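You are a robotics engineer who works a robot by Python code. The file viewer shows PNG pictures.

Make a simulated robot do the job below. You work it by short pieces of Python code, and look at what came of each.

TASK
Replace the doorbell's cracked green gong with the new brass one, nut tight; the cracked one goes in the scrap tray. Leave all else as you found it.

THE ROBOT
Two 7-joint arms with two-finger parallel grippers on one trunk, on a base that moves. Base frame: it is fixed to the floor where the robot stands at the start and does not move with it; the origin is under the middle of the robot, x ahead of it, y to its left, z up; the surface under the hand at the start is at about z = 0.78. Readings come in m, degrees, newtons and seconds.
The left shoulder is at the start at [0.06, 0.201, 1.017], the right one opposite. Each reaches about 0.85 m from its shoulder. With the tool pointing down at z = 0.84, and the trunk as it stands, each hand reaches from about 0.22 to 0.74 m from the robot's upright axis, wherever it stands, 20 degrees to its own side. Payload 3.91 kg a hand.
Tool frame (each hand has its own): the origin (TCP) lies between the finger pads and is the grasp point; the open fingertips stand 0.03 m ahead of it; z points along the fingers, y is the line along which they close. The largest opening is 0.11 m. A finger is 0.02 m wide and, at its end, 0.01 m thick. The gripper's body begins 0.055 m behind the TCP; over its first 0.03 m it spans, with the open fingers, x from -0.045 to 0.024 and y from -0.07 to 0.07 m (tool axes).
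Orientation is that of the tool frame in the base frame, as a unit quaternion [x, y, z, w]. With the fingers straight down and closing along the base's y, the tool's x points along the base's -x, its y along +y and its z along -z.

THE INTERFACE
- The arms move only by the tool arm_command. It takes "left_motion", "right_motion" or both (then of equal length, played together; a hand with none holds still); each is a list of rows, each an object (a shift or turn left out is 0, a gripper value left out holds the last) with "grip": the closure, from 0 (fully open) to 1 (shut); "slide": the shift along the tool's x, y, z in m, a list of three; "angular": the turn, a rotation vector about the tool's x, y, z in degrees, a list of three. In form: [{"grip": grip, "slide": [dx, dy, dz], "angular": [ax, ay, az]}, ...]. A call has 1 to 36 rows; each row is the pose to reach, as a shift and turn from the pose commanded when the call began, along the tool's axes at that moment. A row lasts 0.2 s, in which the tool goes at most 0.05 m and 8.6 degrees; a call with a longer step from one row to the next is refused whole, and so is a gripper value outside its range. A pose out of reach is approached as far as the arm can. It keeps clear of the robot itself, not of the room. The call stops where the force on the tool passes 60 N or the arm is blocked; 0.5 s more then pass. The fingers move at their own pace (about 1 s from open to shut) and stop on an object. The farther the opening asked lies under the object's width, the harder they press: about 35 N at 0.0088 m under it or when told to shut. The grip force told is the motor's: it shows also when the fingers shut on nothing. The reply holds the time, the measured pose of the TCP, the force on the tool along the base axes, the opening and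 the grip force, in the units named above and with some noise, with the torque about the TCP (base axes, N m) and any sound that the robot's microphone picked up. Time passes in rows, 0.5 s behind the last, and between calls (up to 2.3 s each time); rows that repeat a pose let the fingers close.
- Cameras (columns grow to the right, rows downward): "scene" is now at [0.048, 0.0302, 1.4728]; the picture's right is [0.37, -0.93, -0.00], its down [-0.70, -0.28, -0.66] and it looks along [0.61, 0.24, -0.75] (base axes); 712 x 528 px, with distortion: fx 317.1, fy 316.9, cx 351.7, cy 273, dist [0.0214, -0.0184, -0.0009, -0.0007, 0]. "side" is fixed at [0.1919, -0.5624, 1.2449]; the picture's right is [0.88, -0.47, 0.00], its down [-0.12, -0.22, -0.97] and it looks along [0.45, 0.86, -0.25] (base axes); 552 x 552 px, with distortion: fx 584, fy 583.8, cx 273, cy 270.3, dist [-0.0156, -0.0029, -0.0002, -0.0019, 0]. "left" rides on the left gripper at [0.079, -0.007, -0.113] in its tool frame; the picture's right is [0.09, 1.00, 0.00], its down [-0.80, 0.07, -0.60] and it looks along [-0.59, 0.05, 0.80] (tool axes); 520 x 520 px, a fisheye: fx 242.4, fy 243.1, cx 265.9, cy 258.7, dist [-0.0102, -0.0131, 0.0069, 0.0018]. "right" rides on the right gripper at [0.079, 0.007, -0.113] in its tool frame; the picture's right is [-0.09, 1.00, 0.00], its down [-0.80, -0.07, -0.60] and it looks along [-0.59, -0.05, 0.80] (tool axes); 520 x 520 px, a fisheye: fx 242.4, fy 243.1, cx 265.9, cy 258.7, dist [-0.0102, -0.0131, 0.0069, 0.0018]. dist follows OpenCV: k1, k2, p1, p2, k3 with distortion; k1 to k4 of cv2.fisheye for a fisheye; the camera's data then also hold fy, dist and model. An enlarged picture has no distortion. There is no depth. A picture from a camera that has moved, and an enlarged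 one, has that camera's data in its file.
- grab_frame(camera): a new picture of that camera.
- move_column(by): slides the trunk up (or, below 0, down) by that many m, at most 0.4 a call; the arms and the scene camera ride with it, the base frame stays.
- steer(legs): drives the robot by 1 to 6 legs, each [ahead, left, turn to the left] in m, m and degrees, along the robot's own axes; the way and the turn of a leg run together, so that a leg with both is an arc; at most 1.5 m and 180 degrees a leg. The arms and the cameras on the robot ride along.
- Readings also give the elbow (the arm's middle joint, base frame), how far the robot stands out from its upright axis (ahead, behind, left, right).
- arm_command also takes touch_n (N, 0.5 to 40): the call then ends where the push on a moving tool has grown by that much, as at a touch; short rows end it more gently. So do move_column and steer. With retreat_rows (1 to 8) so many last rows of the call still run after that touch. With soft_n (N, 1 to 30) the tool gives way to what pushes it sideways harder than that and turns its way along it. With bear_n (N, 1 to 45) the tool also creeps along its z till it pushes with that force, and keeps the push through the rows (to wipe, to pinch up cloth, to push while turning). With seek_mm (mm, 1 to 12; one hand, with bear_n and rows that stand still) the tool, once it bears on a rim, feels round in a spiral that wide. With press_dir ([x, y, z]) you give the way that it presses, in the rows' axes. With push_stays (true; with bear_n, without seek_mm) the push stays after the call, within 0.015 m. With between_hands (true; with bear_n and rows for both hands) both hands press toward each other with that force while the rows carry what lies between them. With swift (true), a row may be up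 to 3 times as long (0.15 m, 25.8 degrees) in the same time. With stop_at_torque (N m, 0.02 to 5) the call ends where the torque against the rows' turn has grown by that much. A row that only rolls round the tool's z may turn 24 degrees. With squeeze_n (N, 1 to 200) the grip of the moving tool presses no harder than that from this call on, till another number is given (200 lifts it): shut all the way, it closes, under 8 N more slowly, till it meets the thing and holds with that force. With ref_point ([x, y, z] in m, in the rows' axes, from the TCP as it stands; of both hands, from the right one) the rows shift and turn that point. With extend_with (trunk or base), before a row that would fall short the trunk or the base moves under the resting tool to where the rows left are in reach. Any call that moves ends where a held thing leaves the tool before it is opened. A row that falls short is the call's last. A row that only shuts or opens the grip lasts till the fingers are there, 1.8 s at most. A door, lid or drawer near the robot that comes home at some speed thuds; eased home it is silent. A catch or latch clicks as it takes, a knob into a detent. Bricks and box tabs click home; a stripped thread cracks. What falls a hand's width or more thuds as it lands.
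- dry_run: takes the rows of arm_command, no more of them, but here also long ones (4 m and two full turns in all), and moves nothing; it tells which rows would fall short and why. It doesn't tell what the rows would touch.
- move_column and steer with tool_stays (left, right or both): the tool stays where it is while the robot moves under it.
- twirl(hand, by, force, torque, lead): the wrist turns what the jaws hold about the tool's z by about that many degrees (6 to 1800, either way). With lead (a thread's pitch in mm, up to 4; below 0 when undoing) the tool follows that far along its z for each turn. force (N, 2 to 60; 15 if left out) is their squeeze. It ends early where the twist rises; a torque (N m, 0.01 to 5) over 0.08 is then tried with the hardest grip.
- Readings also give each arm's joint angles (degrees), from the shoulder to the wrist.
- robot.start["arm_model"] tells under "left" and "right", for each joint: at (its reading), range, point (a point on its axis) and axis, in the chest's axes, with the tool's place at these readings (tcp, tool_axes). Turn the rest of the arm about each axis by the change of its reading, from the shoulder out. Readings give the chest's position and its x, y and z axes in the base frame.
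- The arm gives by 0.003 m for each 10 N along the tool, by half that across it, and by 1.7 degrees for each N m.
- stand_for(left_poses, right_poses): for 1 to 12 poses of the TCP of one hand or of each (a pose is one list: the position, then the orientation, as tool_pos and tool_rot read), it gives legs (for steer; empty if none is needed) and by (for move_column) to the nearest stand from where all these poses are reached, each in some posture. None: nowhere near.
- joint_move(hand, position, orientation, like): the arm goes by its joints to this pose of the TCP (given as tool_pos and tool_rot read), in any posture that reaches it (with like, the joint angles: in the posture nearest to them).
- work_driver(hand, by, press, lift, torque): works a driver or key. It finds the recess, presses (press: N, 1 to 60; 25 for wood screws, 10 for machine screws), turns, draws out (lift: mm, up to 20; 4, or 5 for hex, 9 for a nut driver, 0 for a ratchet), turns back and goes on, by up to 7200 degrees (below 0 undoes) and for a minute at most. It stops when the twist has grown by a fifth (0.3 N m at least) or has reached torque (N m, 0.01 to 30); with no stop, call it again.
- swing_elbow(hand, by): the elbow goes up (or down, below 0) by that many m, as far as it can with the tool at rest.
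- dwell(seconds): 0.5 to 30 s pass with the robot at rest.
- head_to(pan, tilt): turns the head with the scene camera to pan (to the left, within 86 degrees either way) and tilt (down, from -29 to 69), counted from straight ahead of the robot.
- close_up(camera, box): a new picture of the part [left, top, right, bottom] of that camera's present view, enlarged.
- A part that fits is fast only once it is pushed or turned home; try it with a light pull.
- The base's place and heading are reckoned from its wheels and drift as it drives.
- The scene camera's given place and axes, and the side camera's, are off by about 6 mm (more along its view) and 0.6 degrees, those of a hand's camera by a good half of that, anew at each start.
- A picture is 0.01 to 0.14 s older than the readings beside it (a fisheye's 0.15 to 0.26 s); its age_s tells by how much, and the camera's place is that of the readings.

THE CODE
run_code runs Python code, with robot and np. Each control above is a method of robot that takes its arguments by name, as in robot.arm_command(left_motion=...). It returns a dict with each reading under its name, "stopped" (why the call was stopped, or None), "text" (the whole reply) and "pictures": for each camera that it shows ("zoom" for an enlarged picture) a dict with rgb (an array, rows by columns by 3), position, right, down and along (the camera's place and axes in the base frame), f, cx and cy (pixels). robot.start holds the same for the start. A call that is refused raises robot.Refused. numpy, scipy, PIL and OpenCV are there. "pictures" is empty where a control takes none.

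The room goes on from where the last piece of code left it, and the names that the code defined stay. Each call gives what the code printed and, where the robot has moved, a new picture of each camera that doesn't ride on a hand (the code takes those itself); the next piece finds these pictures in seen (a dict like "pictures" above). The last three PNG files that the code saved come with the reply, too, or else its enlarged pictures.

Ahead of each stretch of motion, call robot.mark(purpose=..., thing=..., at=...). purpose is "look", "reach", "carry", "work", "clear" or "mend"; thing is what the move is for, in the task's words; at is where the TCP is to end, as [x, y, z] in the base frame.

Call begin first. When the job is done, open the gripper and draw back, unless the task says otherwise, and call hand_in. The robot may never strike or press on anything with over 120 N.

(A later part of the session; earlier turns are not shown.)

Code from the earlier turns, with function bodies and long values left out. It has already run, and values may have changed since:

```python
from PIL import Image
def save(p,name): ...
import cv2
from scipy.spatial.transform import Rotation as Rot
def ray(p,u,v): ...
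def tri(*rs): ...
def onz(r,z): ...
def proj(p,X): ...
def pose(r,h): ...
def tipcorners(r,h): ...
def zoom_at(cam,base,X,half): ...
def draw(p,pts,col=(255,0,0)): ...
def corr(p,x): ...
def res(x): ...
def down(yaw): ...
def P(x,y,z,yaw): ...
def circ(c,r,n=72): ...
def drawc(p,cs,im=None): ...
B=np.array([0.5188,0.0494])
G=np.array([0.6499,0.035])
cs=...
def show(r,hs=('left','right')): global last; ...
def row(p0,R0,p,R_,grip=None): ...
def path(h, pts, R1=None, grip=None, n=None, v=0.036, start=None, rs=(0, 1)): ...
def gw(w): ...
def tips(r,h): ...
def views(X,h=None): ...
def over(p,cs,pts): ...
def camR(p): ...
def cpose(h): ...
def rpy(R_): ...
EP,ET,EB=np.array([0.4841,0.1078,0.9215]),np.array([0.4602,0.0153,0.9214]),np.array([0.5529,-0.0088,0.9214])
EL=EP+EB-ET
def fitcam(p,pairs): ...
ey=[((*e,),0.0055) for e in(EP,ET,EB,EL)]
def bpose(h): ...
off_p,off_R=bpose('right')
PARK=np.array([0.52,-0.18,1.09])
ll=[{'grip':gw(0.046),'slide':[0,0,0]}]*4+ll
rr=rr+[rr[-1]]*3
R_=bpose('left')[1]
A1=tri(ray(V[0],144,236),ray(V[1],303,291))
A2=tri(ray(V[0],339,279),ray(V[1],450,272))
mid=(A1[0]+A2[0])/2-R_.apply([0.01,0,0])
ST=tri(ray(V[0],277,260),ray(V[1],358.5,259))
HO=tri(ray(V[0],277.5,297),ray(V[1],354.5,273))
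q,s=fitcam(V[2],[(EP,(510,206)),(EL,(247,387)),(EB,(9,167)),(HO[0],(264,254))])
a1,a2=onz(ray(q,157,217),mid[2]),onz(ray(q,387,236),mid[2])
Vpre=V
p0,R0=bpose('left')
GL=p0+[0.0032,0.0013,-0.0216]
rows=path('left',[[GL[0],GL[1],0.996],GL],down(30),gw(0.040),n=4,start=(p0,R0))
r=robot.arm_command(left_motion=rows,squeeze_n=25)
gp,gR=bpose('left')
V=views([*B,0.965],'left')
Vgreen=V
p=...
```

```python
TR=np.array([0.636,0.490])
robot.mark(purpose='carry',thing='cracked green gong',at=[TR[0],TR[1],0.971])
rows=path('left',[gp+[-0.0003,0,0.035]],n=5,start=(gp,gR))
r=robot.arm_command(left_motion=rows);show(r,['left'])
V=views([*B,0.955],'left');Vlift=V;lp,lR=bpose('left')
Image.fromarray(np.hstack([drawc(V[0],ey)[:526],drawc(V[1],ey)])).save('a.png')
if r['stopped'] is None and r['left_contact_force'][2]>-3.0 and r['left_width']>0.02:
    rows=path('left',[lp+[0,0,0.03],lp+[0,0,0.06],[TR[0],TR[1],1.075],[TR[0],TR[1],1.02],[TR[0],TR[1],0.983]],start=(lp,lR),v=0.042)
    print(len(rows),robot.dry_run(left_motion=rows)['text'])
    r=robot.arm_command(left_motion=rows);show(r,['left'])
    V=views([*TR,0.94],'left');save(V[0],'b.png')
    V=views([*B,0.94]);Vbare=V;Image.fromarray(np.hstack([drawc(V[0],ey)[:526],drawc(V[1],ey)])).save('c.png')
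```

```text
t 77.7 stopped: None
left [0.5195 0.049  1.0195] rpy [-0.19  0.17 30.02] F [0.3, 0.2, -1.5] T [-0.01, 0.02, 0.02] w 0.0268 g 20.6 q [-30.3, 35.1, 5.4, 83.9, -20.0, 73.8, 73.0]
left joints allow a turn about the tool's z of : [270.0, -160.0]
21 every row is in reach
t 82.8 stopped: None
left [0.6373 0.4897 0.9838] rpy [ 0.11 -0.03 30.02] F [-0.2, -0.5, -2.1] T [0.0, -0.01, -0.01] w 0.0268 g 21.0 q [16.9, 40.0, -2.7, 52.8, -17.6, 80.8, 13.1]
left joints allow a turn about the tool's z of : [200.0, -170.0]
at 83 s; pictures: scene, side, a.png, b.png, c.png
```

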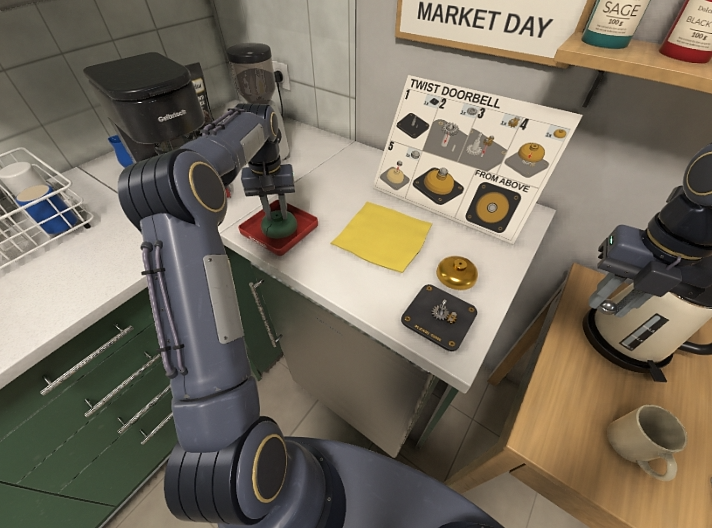

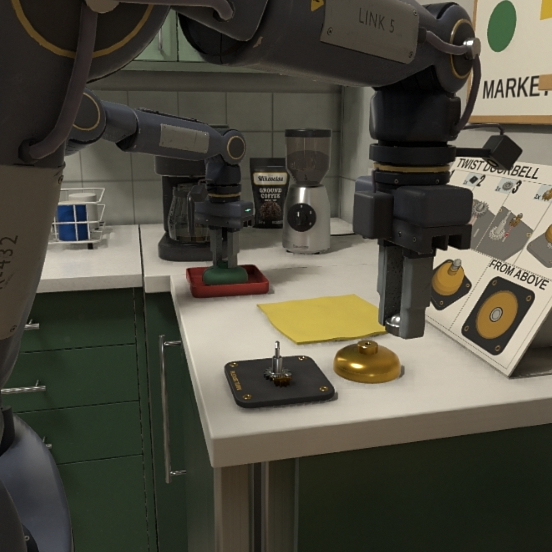

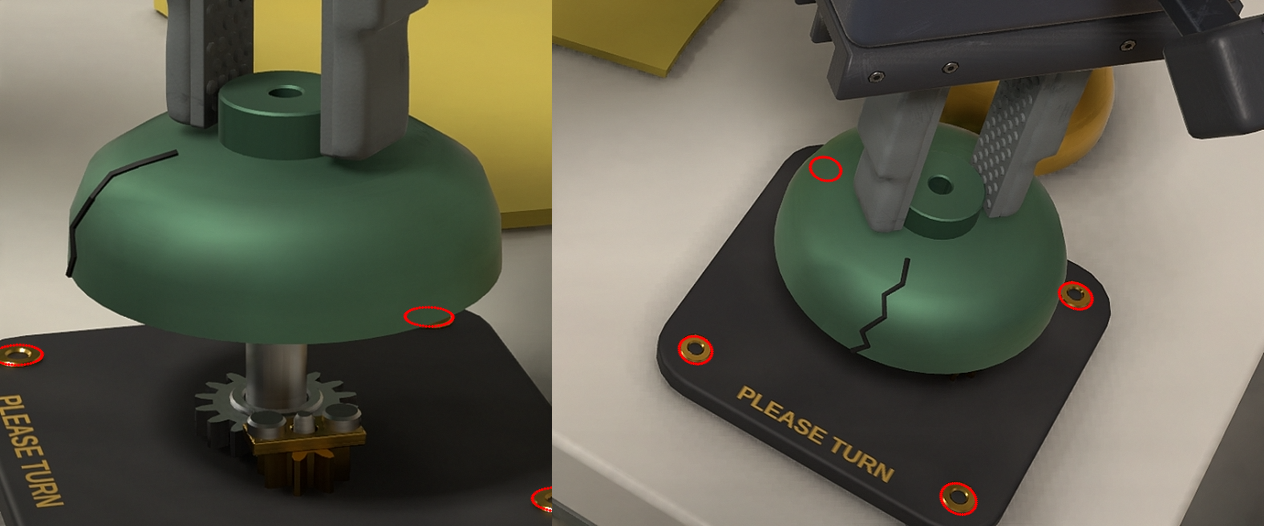

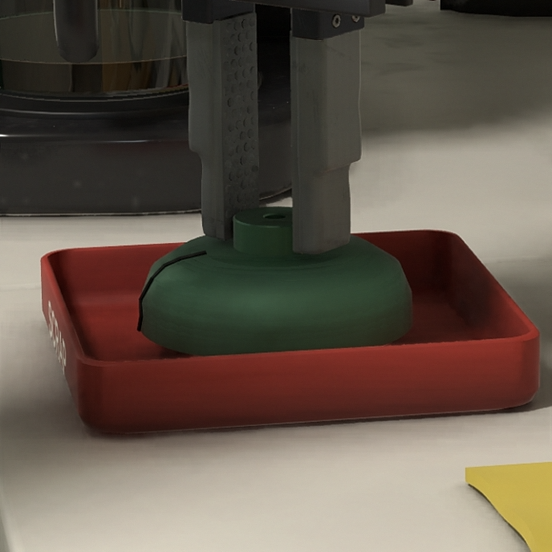

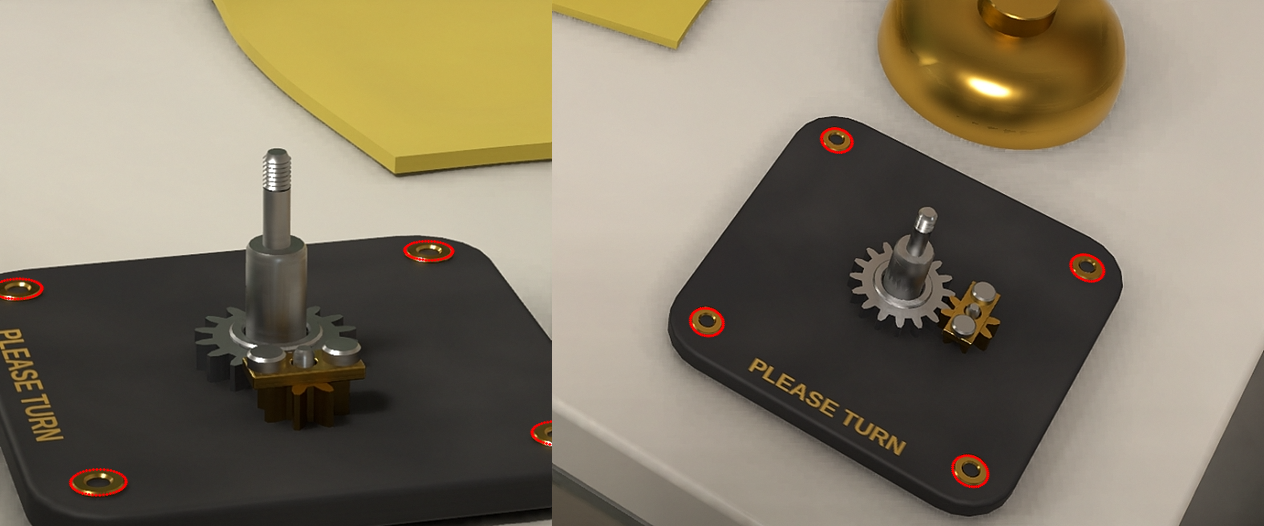

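```python
rows=[{'slide':[0,0,0.003*i]} for i in range(1,8)]
r=robot.arm_command(left_motion=rows,touch_n=2.5);show(r,['left'])
p0,R0=bpose('left');print(p0)
if r['stopped'] and p0[2]<0.976:
    robot.mark(purpose='clear',thing='cracked green gong',at=[p0[0],p0[1],1.02])
    r=robot.arm_command(left_motion=[{'grip':gw(0.046)}]);show(r,['left'])
    p0,R0=bpose('left')
    robot.mark(purpose='reach',thing='new brass gong',at=[G[0],G[1],0.968])
    rows=path('left',[p0+[0,0,0.03],p0+[-0.005,0,0.06],[G[0]-0.005,G[1],1.04],[G[0],G[1],1.01],[G[0],G[1],0.988]],down(30),start=(p0,R0),v=0.044)
    t=robot.dry_run(left_motion=rows)['text'];print(len(rows),t)
    if t.startswith('every row'):
        r=robot.arm_command(left_motion=rows);show(r,['left'])
        V=views([*G,0.95],'left')
        for p,n in zip(V,'abc'): Image.fromarray(over(p,[cs[5]],tips(r,'left'))).save(n+'.png')
```

```text
t 84.4 stopped: stopped in row 5 (left hand): the force on the tool changed by as much as was asked; the commanded pose now lies on the row's line, as far along as the tool got
left [0.6356 0.4909 0.9726] rpy [ 0.11 -0.03 30.02] F [-0.7, 0.1, -2.6] T [0.03, 0.03, 0.0] w 0.0268 g 21.1 q [17.3, 40.6, -2.8, 53.6, -17.5, 79.3, 13.1]
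left joints allow a turn about the tool's z of : [200.0, -170.0]
stopped in row 5 (left hand) : the force on the tool changed by as much as was asked; the commanded pose now lies on the row's line, as far along as the tool got
[0.6365 0.4913 0.9724]
t 85.2 stopped: None
left [0.6356 0.4914 0.9729] rpy [ 0.11 -0.03 30.02] F [0.6, -0.3, -0.5] T [0.04, 0.02, 0.02] w 0.0457 g 0.0 q [17.3, 40.5, -2.8, 53.8, -17.5, 79.3, 13.1]
left_mean force : [0.19, -0.12, -0.52]
right_mean force : [0.08, -0.06, -0.34]
left joints allow a turn about the tool's z of : [200.0, -170.0]
19 every row is in reach
t 90.2 stopped: None
left [0.6525 0.032  0.9896] rpy [-0.19  0.17 30.02] F [0.5, -0.6, 1.2] T [-0.01, 0.01, 0.01] w 0.0457 g 0.2 q [-26.2, 57.1, 1.9, 49.7, -19.3, 83.0, 61.6]
left joints allow a turn about the tool's z of : [250.0, -120.0]
at 90 s; pictures: scene, side, a.png, b.png, c.png
```

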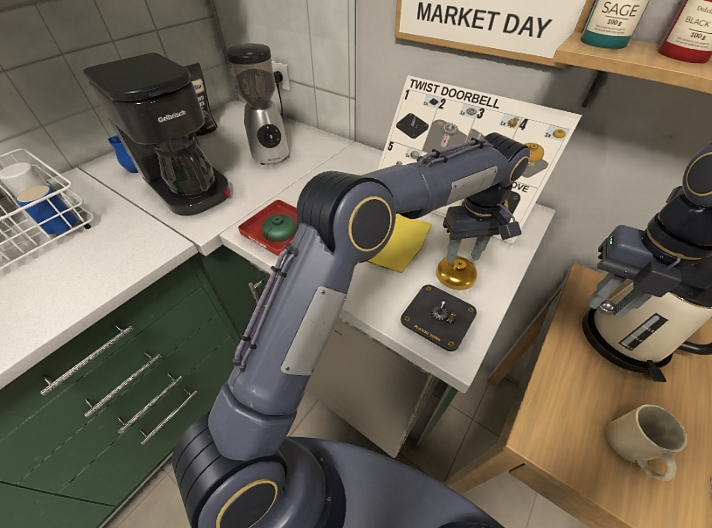

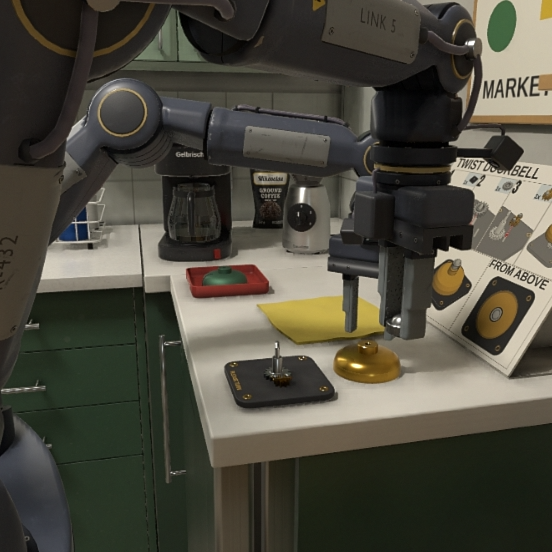

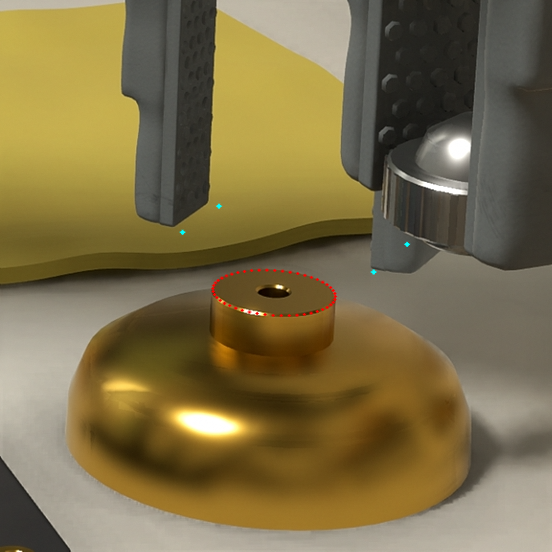

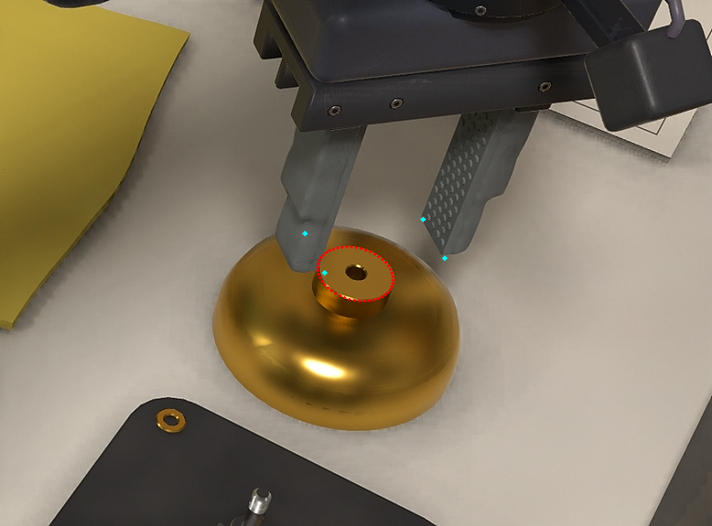

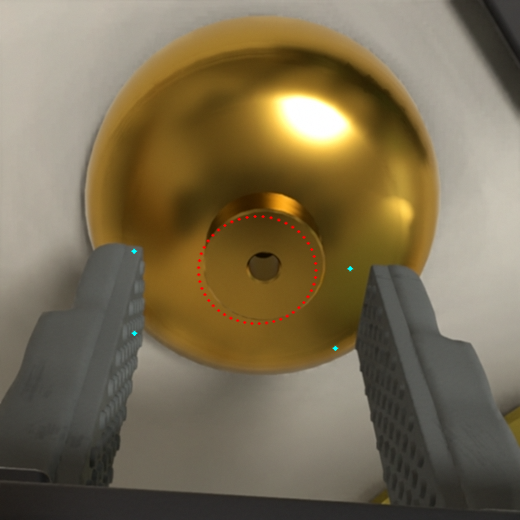

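```python
Rpre=Rot.from_euler('xyz',[0.02,-0.08,30.02],degrees=True)*Rot.from_quat([0,1,0,0])
HC={'position':Rpre.inv().apply(q['position']-np.array([0.5155,0.0481,0.974]))}
for k in('right','down','along'):HC[k]=Rpre.inv().apply(q[k])
def intool(p): return dict(p,**HC)
p0,R0=bpose('left');print(p0,rpy(R0))
A1=tri(ray(V[0],173,226),ray(V[1],315,268));A2=tri(ray(V[0],372,267),ray(V[1],445,252))
mid=(A1[0]+A2[0])/2-R0.apply([0.01,0,0]);H2=tri(ray(V[0],274,291),ray(V[1],356.5,272));print(A1,A2,'tip mid',mid,'hole',H2,H2[0]-mid)
dz=mid[2]-H2[0][2]
h=onz(ray(intool(V[2]),264.5,266),dz);print('hand cam',h,R0.apply(h))
print('green in hand',onz(ray(intool(Vgreen[2]),262,243),-0.0078))
```

```text
[0.6523 0.0331 0.9903] [-0.13  0.1  30.  ]
(array([0.6326, 0.0502, 0.96  ]), [0.00029192406968283583, 0.00029192406968264636]) (array([0.6558, 0.0076, 0.9611]), [0.0007044393118657039, 0.0007044393118656599]) tip mid [0.6529 0.0339 0.9605] hole (array([0.6499, 0.0346, 0.9464]), [0.00018375499904573072, 0.00018375499904595081]) [-0.003   0.0007 -0.014 ]
hand cam [0.0012 0.0026 0.014 ] [-0.0024  0.0016 -0.014 ]
green in hand [ 0.0013 -0.     -0.0078]
at 90 s; pictures: none, as the robot has not moved
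```

```python
GB=p0+[-0.0021,0.0011,-0.0214]
robot.mark(purpose='reach',thing='new brass gong',at=list(GB))
rows=path('left',[[GB[0],GB[1],0.982],GB],down(30),gw(0.040),n=4,start=(p0,R0))
rows.append(dict(rows[-1],grip=1.0))
r=robot.arm_command(left_motion=rows,squeeze_n=32);show(r,['left'])
bp,bR=bpose('left');print(bp,rpy(bR))
V=views([*G,0.95],'left');Vbr=V
for p,n in zip(V,'abc'): save(p,n+'.png')
```

```text
t 92.0 stopped: None
left [0.6499 0.0351 0.966 ] rpy [ 0.03  0.11 30.02] F [-0.6, 0.1, -0.2] T [-0.03, -0.1, -0.03] w 0.0269 g 35.1 q [-25.6, 57.5, 1.5, 53.1, -19.5, 79.3, 62.0]
left joints allow a turn about the tool's z of : [250.0, -120.0]
[0.6501 0.0351 0.9667] [ 0.08  0.14 30.04]
at 92 s; pictures: scene, side, a.png, b.png, c.png
```

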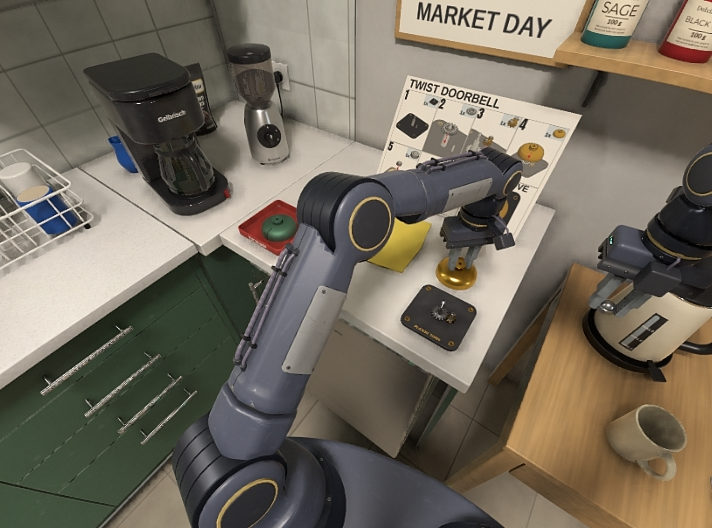

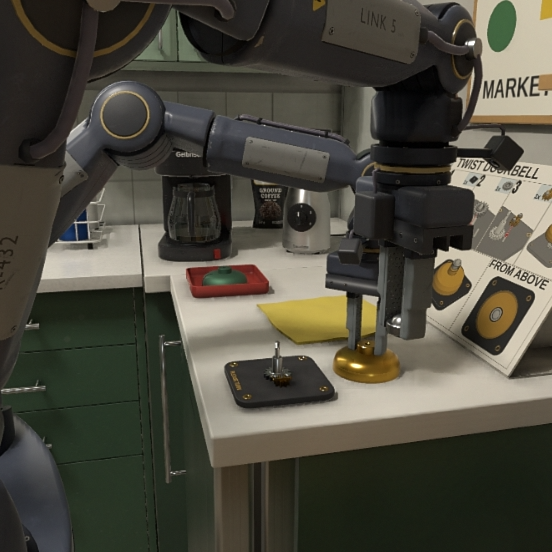

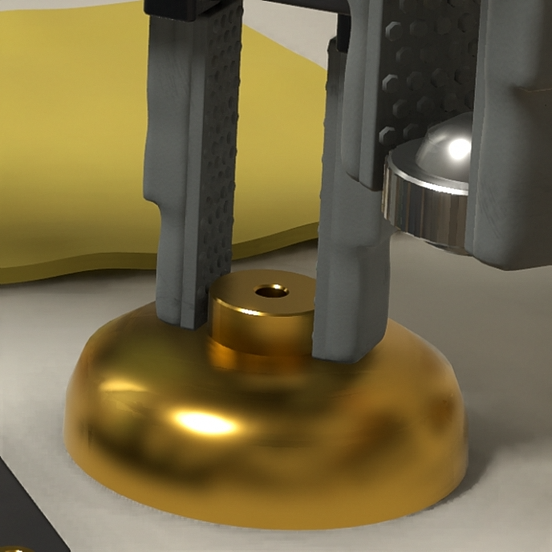

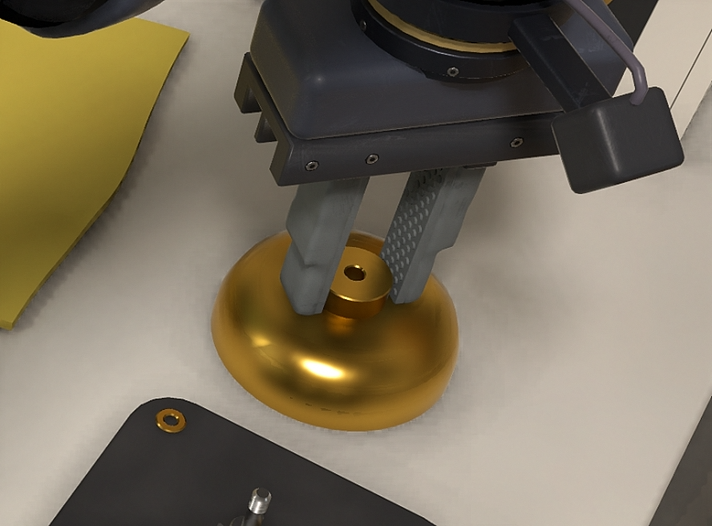

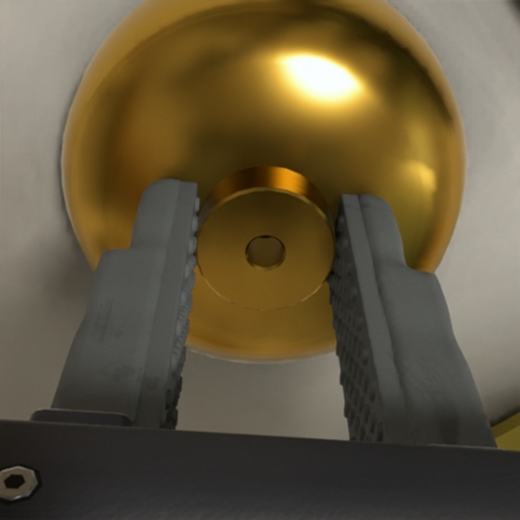

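```python
T=np.array([0.5186,0.0494])
robot.mark(purpose='carry',thing='new brass gong',at=[T[0],T[1],0.981])
rows=path('left',[bp+[0,0,0.03],[bp[0]-0.01,bp[1],1.06],[T[0],T[1],1.06],[T[0],T[1],1.03],[T[0],T[1],1.008]],down(30),start=(bp,bR),v=0.032)
print(np.array([bp+bR.apply(a_['slide']) for a_ in rows]))
t=robot.dry_run(left_motion=rows)['text'];print(t)
if t.startswith('every row'):
    r=robot.arm_command(left_motion=rows);show(r,['left'])
    p0,R0=bpose('left');print(p0,rpy(R0))
    V=views([*B,0.965],'left')
    for p,n in zip(V,'abc'): Image.fromarray(drawc(p,ey if n!='c' else [])).save(n+'.png')
```

```text
[[0.65   0.0351 0.9715]
 [0.6496 0.0351 0.9849]
 [0.6481 0.0351 1.005 ]
 [0.6448 0.0352 1.03  ]
 [0.6274 0.0368 1.0515]
 [0.5983 0.0401 1.0591]
 [0.5682 0.0436 1.0599]
 [0.5398 0.0469 1.0575]
 [0.5187 0.0494 1.0463]
 [0.5186 0.0494 1.0262]
 [0.5186 0.0494 1.0128]
 [0.5186 0.0494 1.008 ]]
every row is in reach
t 94.7 stopped: None
left [0.5161 0.0481 1.0087] rpy [ 0.    0.   30.02] F [1.0, -0.2, -2.4] T [0.0, -0.01, -0.04] w 0.0269 g 35.4 q [-32.8, 35.2, 1.4, 86.0, -18.3, 71.2, 72.0]
left joints allow a turn about the tool's z of : [270.0, -160.0]
[0.5162 0.0493 1.0087] [-0.05 -0.03 29.99]
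at 95 s; pictures: scene, side, a.png, b.png, c.png
```

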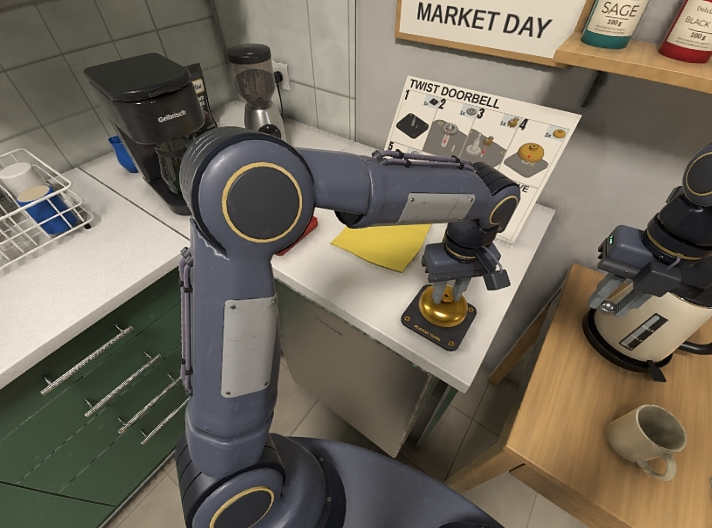

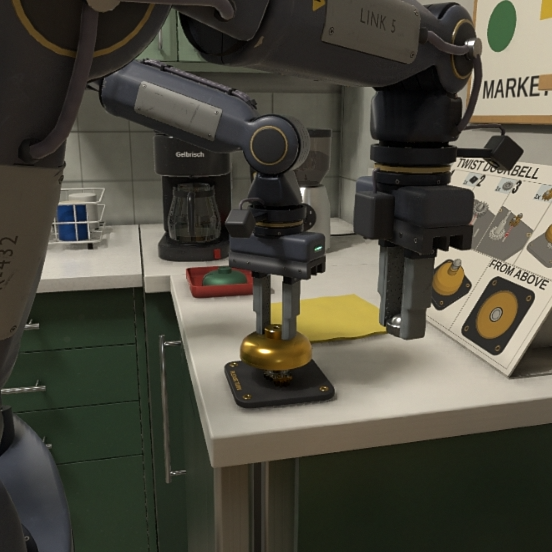

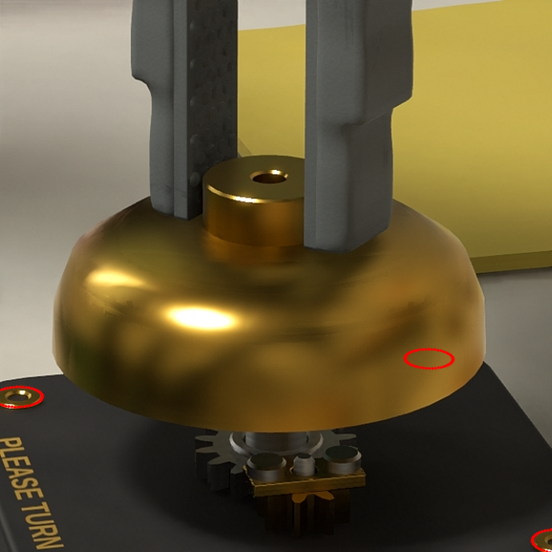

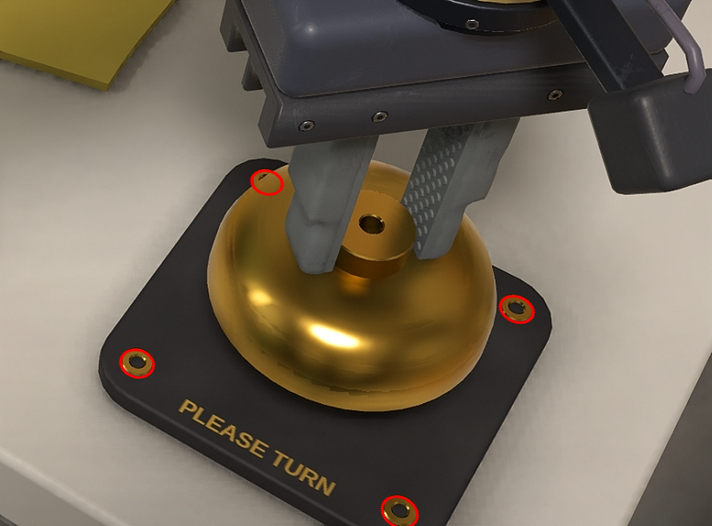

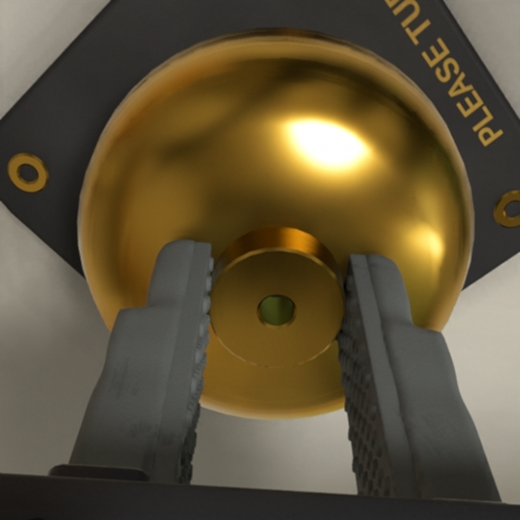

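```python
def shiftcam(p,pairs):
    # remove the reading noise of a camera by known fixed points
    d=np.mean([np.array(uv)-proj(p,X)[0] for X,uv in pairs],0);print('shift',d)
    return dict(p,cx=p['cx']+d[0],cy=p['cy']+d[1])
def eyec(p,E,rad=24):
    u,v=proj(p,E)[0];im=p['rgb'].astype(float)
    yy,xx=np.mgrid[:im.shape[0],:im.shape[1]]
    m=((xx-u)**2+(yy-v)**2<rad**2)&(im[...,0]-im[...,2]>30)
    pts=np.stack([xx[m],yy[m]],1).astype(np.int32);hull=cv2.convexHull(pts);M=cv2.moments(hull)
    return M['m10']/M['m00'],M['m01']/M['m00']
def fix(p): return shiftcam(p,[(E,eyec(p,E)) for E in(EP,EB)])
H=tri(ray(V[0],269,177),ray(fix(V[1]),372,224));ST2=tri(ray(Vpre[0],277,260),ray(fix(Vpre[1]),358.5,259));ST3=tri(ray(Vbare[0],277,152),ray(fix(Vbare[1]),375,213.5))
print(H,ST2,ST3)
qq,s=fitcam(V[2],[(EP,(514,210)),(EB,(28,173))]);print(s.x)
```

```text
shift [-2.0191 -0.9536]
shift [-0.112  -0.9342]
shift [-0.1233 -1.0036]
(array([0.516 , 0.0482, 0.9881]), [0.0002119070086094619, 0.0002119070086095632]) (array([0.5183, 0.0494, 0.9684]), [0.00017176801522480136, 0.00017176801522489856]) (array([0.5185, 0.0497, 0.9681]), [0.0003170043935783068, 0.0003170043935781805])
[ 0.0041 -0.      0.0005  0.0004 -0.0015 -0.0016]
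at 95 s; pictures: none, as the robot has not moved
```

```python
tgt=p0+[0.0013,0.0011,-0.0042]
rows=path('left',[tgt],n=2,start=(p0,R0))
r=robot.arm_command(left_motion=rows,touch_n=3);show(r,['left'])
p0,R0=bpose('left');print(p0,rpy(R0))
Vprev=V;V=views([*B,0.965],'left')
def track(pa,pb,uv,hw=26,guess=None,rad=60):
    u,v=[int(round(x)) for x in uv];tpl=pa['rgb'][v-hw:v+hw+1,u-hw:u+hw+1]
    m=cv2.matchTemplate(pb['rgb'],tpl,cv2.TM_CCOEFF_NORMED);_,mx,_,(x,y)=cv2.minMaxLoc(m)
    dx=(m[y,x-1]-m[y,x+1])/(2*(m[y,x-1]-2*m[y,x]+m[y,x+1]));dy=(m[y-1,x]-m[y+1,x])/(2*(m[y-1,x]-2*m[y,x]+m[y+1,x]))
    print('match',round(mx,3));return (x+dx+hw+uv[0]-u,y+dy+hw+uv[1]-v)
u0=track(Vprev[0],V[0],(269,177));u1=track(Vprev[1],V[1],(372,224));print(u0,u1)
H=tri(ray(V[0],*u0),ray(fix(V[1]),*u1));print(H)
for p,n in zip(V[:2],'abc'): save(p,n+'.png')
```

```text
t 95.5 stopped: None
left [0.5174 0.0497 1.0047] rpy [-0.14 -0.08 30.02] F [-0.2, -0.3, -1.9] T [-0.01, -0.01, 0.01] w 0.0269 g 35.2 q [-32.5, 35.5, 1.3, 86.1, -18.4, 70.6, 71.8]
left joints allow a turn about the tool's z of : [270.0, -160.0]
[0.5182 0.0492 1.0045] [-0.08 -0.04 30.  ]
match 0.957
match 0.989
(np.float32(275.24414), np.float32(193.62189)) (np.float32(368.0492), np.float32(227.02261))
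shift [ 0.065  -0.9519]
(array([0.518 , 0.0494, 0.9835]), [5.4525952066284944e-05, 5.4525952066347496e-05])
at 96 s; pictures: scene, side, a.png, b.png
```

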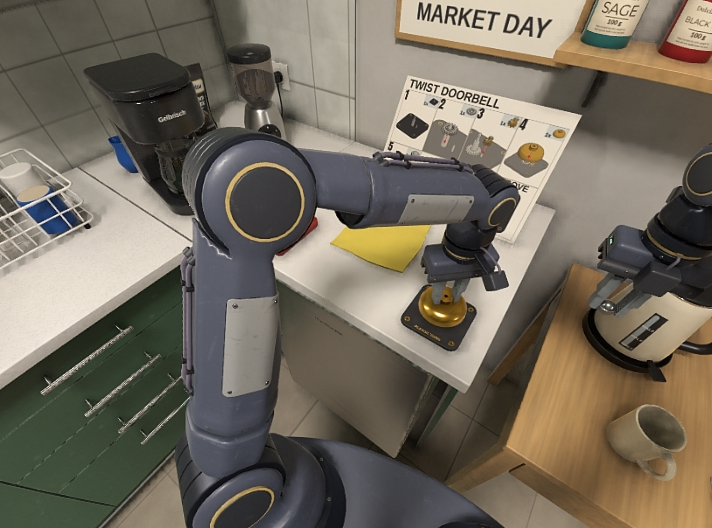

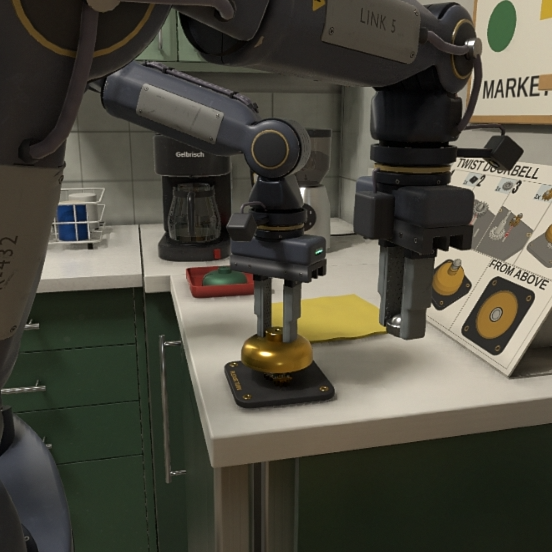

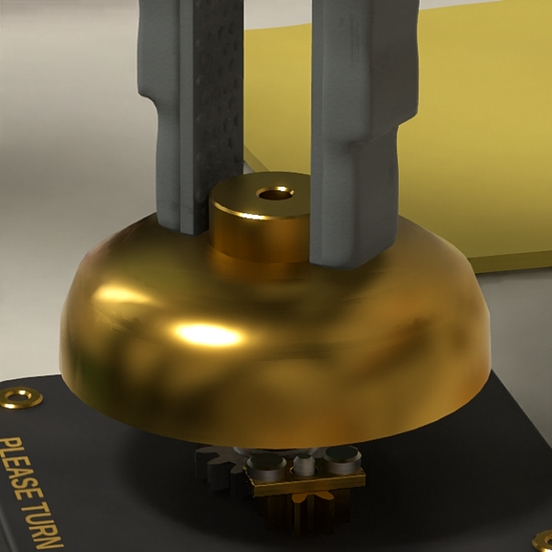

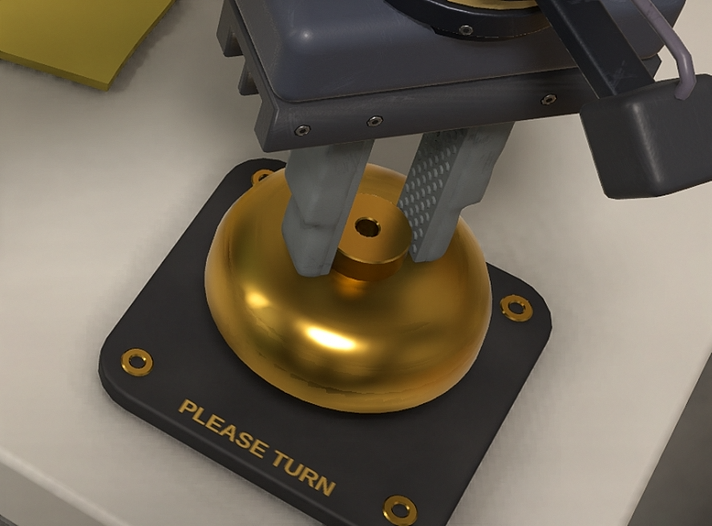

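```python
rows=[row(p0,R0,p0+[0.0001,0,-0.003*i],R0) for i in range(1,10)]
r=robot.arm_command(left_motion=rows,touch_n=6);show(r,['left'])
p0,R0=bpose('left');print(p0,rpy(R0))
V=views([*B,0.965],'left')
for p,n in zip(V,'abc'): Image.fromarray(drawc(p,ey+[((0.5186,0.0493,0.9603),0.0137),cs[4]] if n!='c' else [])).save(n+'.png')
```

```text
t 97.1 stopped: stopped in row 5 (left hand): the force on the tool changed by as much as was asked; the commanded pose now lies on the row's line, as far along as the tool got
left [0.518  0.0498 0.9937] rpy [-0.14 -0.08 30.02] F [1.0, -1.6, -0.7] T [-0.03, 0.01, 0.0] w 0.0269 g 34.8 q [-32.3, 36.0, 1.0, 87.3, -18.6, 68.9, 71.9]
left joints allow a turn about the tool's z of : [270.0, -160.0]
stopped in row 5 (left hand) : the force on the tool changed by as much as was asked; the commanded pose now lies on the row's line, as far along as the tool got
[0.5181 0.0506 0.9944] [-0.07 -0.11 29.99]
at 97 s; pictures: scene, side, a.png, b.png, c.png
```

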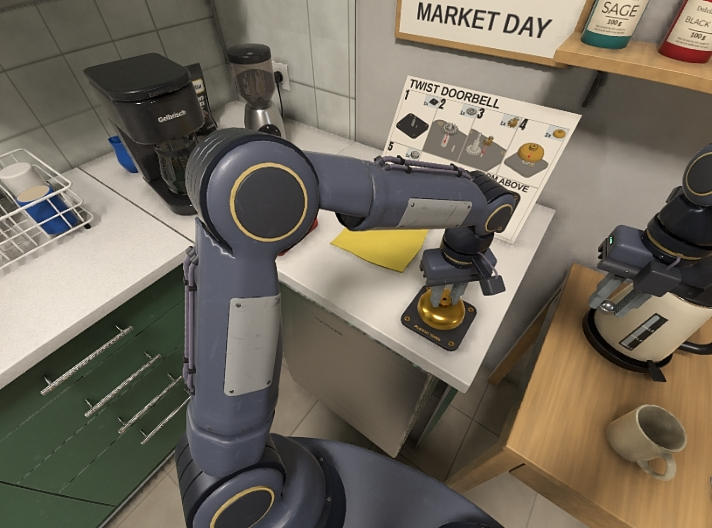

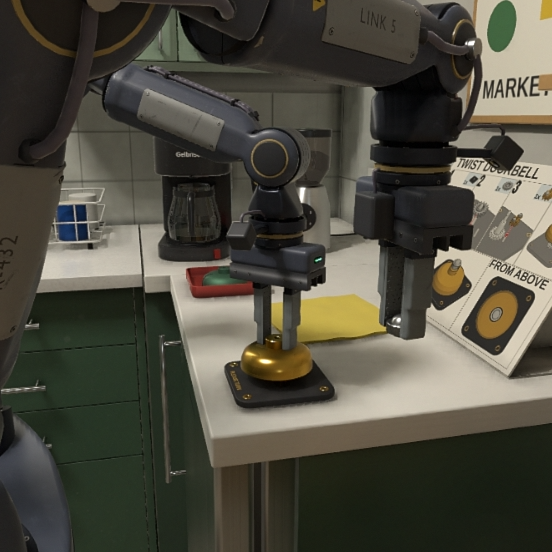

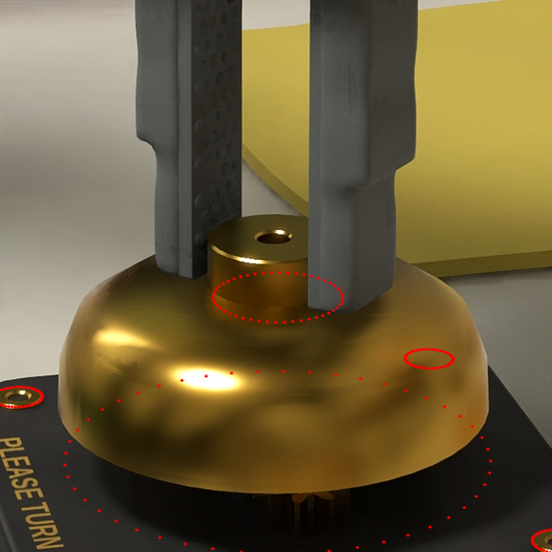

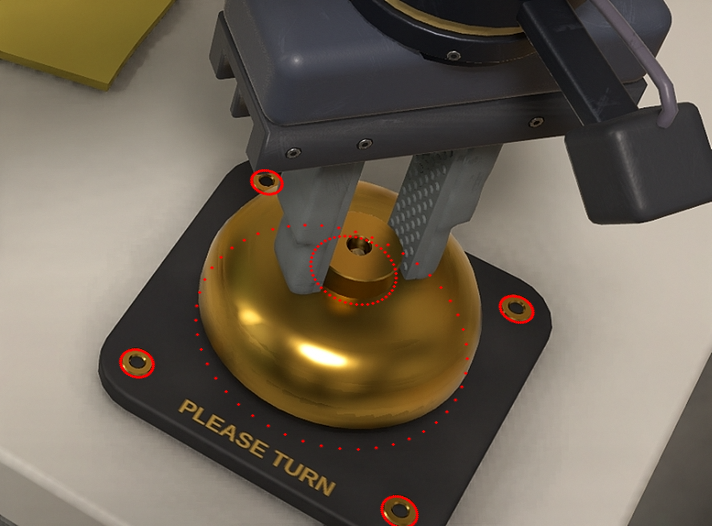

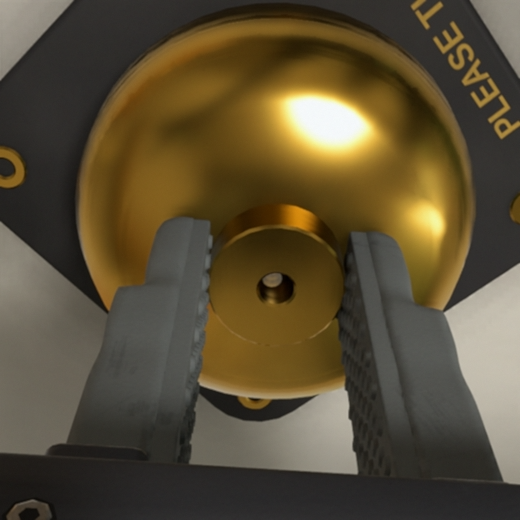

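```python
H=tri(ray(V[0],273.5,237),ray(fix(V[1]),359.5,245.5));print(H)
d=np.array([0.5184,0.0495])-H[0][:2];print(d)
assert np.linalg.norm(d)<0.0015
rows=[row(p0,R0,p0+[d[0],d[1],0],R0)]+[row(p0,R0,p0+[d[0]*(1+0.08*i),d[1]*(1+0.08*i),-0.0025*i],R0) for i in range(1,8)]
r=robot.arm_command(left_motion=rows,touch_n=6);show(r,['left'])
p0,R0=bpose('left');print(p0,rpy(R0))
V=views([*B,0.965],'left')
for p,n in zip(V,'abc'): Image.fromarray(drawc(p,ey+[((0.5186,0.0493,0.9603),0.0137),cs[4]] if n!='c' else [])).save(n+'.png')
```

```text
shift [-0.0357 -0.9642]
(array([0.5179, 0.0499, 0.9736]), [7.629232809275826e-06, 7.629232809249363e-06])
[ 0.0005 -0.0004]
t 98.4 stopped: stopped in row 4 (left hand): the force on the tool changed by as much as was asked; the commanded pose now lies on the row's line, as far along as the tool got
left [0.5181 0.0498 0.9937] rpy [-0.14 -0.08 30.02] F [0.2, -0.3, -1.1] T [-0.02, 0.03, -0.02] w 0.0269 g 34.8 q [-32.3, 36.1, 1.0, 87.2, -18.6, 68.9, 71.9]
left joints allow a turn about the tool's z of : [270.0, -160.0]
stopped in row 4 (left hand) : the force on the tool changed by as much as was asked; the commanded pose now lies on the row's line, as far along as the tool got
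[0.5182 0.0506 0.9944] [-0.05 -0.09 29.97]
at 98 s; pictures: scene, side, a.png, b.png, c.png
```

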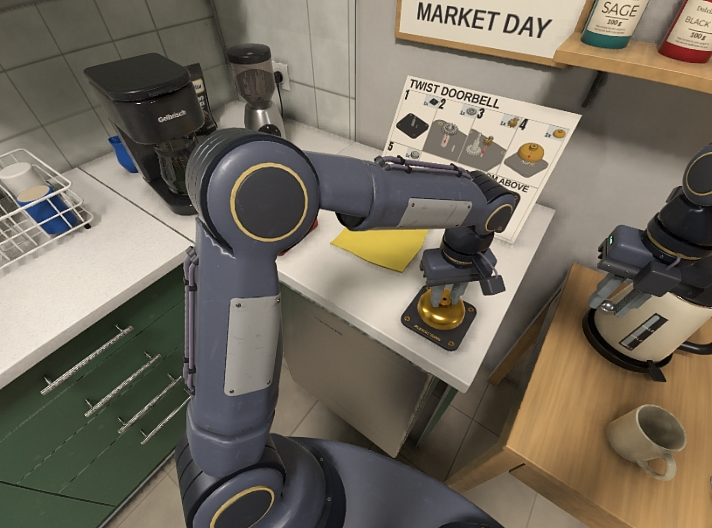

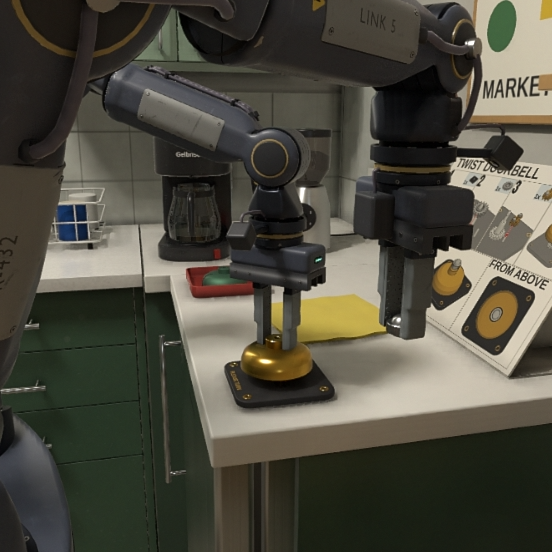

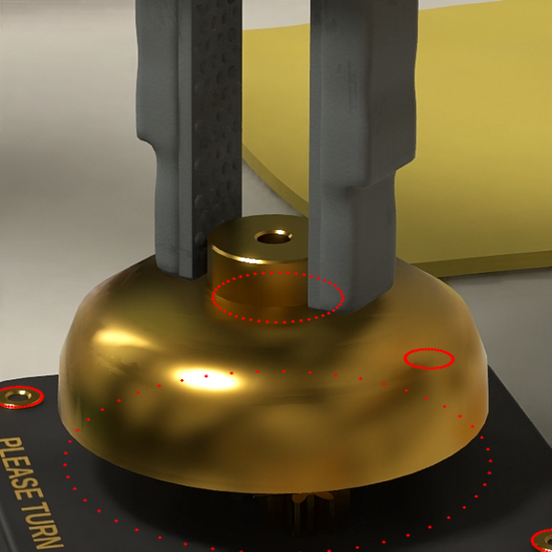

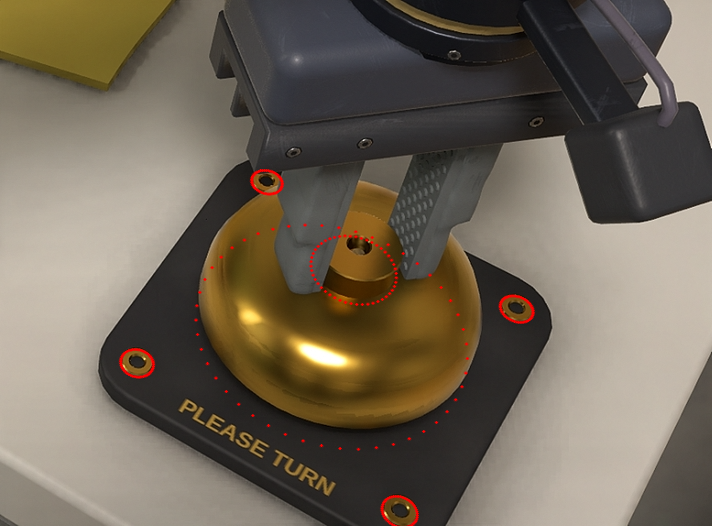

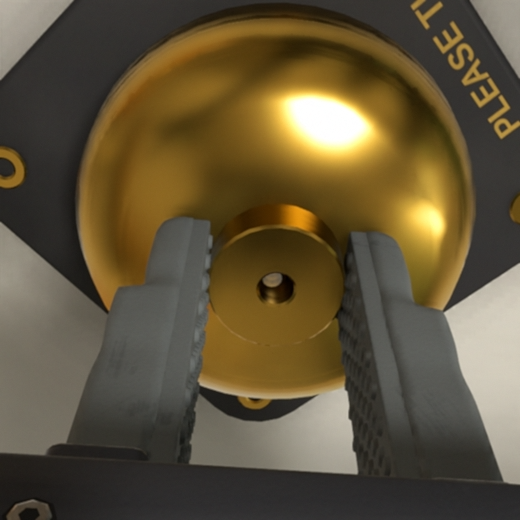

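```python
robot.mark(purpose='mend',thing='new brass gong',at=[T[0],T[1],0.981])
r=robot.arm_command(left_motion=[row(p0,R0,p0+[0.0001,-0.0001,0.0015],R0)]);show(r,['left'])
p0,R0=bpose('left');print(p0,rpy(R0))
Vprev=V;V=views([*B,0.965],'left')
u0=track(Vprev[0],V[0],(273.7,237));u1=track(Vprev[1],V[1],(359.5,245.5));print(u0,u1)
H=tri(ray(V[0],*u0),ray(fix(V[1]),*u1));print(H)
def crop(p,uv,hw=60,k=4):
    u,v=[int(round(x)) for x in uv];return cv2.resize(p['rgb'][v-hw:v+hw,u-hw:u+hw],None,fx=k,fy=k,interpolation=cv2.INTER_CUBIC)
Image.fromarray(np.vstack([np.hstack([crop(V[0],(277,230)),crop(V[1],(360,245)),crop(V[2],(277,289))]),np.hstack([crop(Vbare[0],(277,200)),crop(Vpre[1],(360,249)),crop(Vpre[0],(277,290))])])).save('a.png')
```

```text
t 98.8 stopped: None
left [0.5178 0.0503 0.9941] rpy [-0.22  0.06 30.02] F [0.2, -0.1, -1.8] T [-0.03, -0.01, 0.01] w 0.0269 g 35.0 q [-32.2, 36.1, 1.0, 87.0, -18.5, 69.1, 71.8]
left joints allow a turn about the tool's z of : [270.0, -160.0]
[0.5191 0.0502 0.994 ] [-0.08  0.08 29.96]
match 0.959
match 0.949
(np.float32(276.05334), np.float32(233.59265)) (np.float32(359.3368), np.float32(243.10822))
shift [-0.1566 -1.2145]
(array([0.5185, 0.0501, 0.9741]), [0.00013539176154870464, 0.00013539176154872437])
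at 99 s; pictures: scene, side, a.png
```

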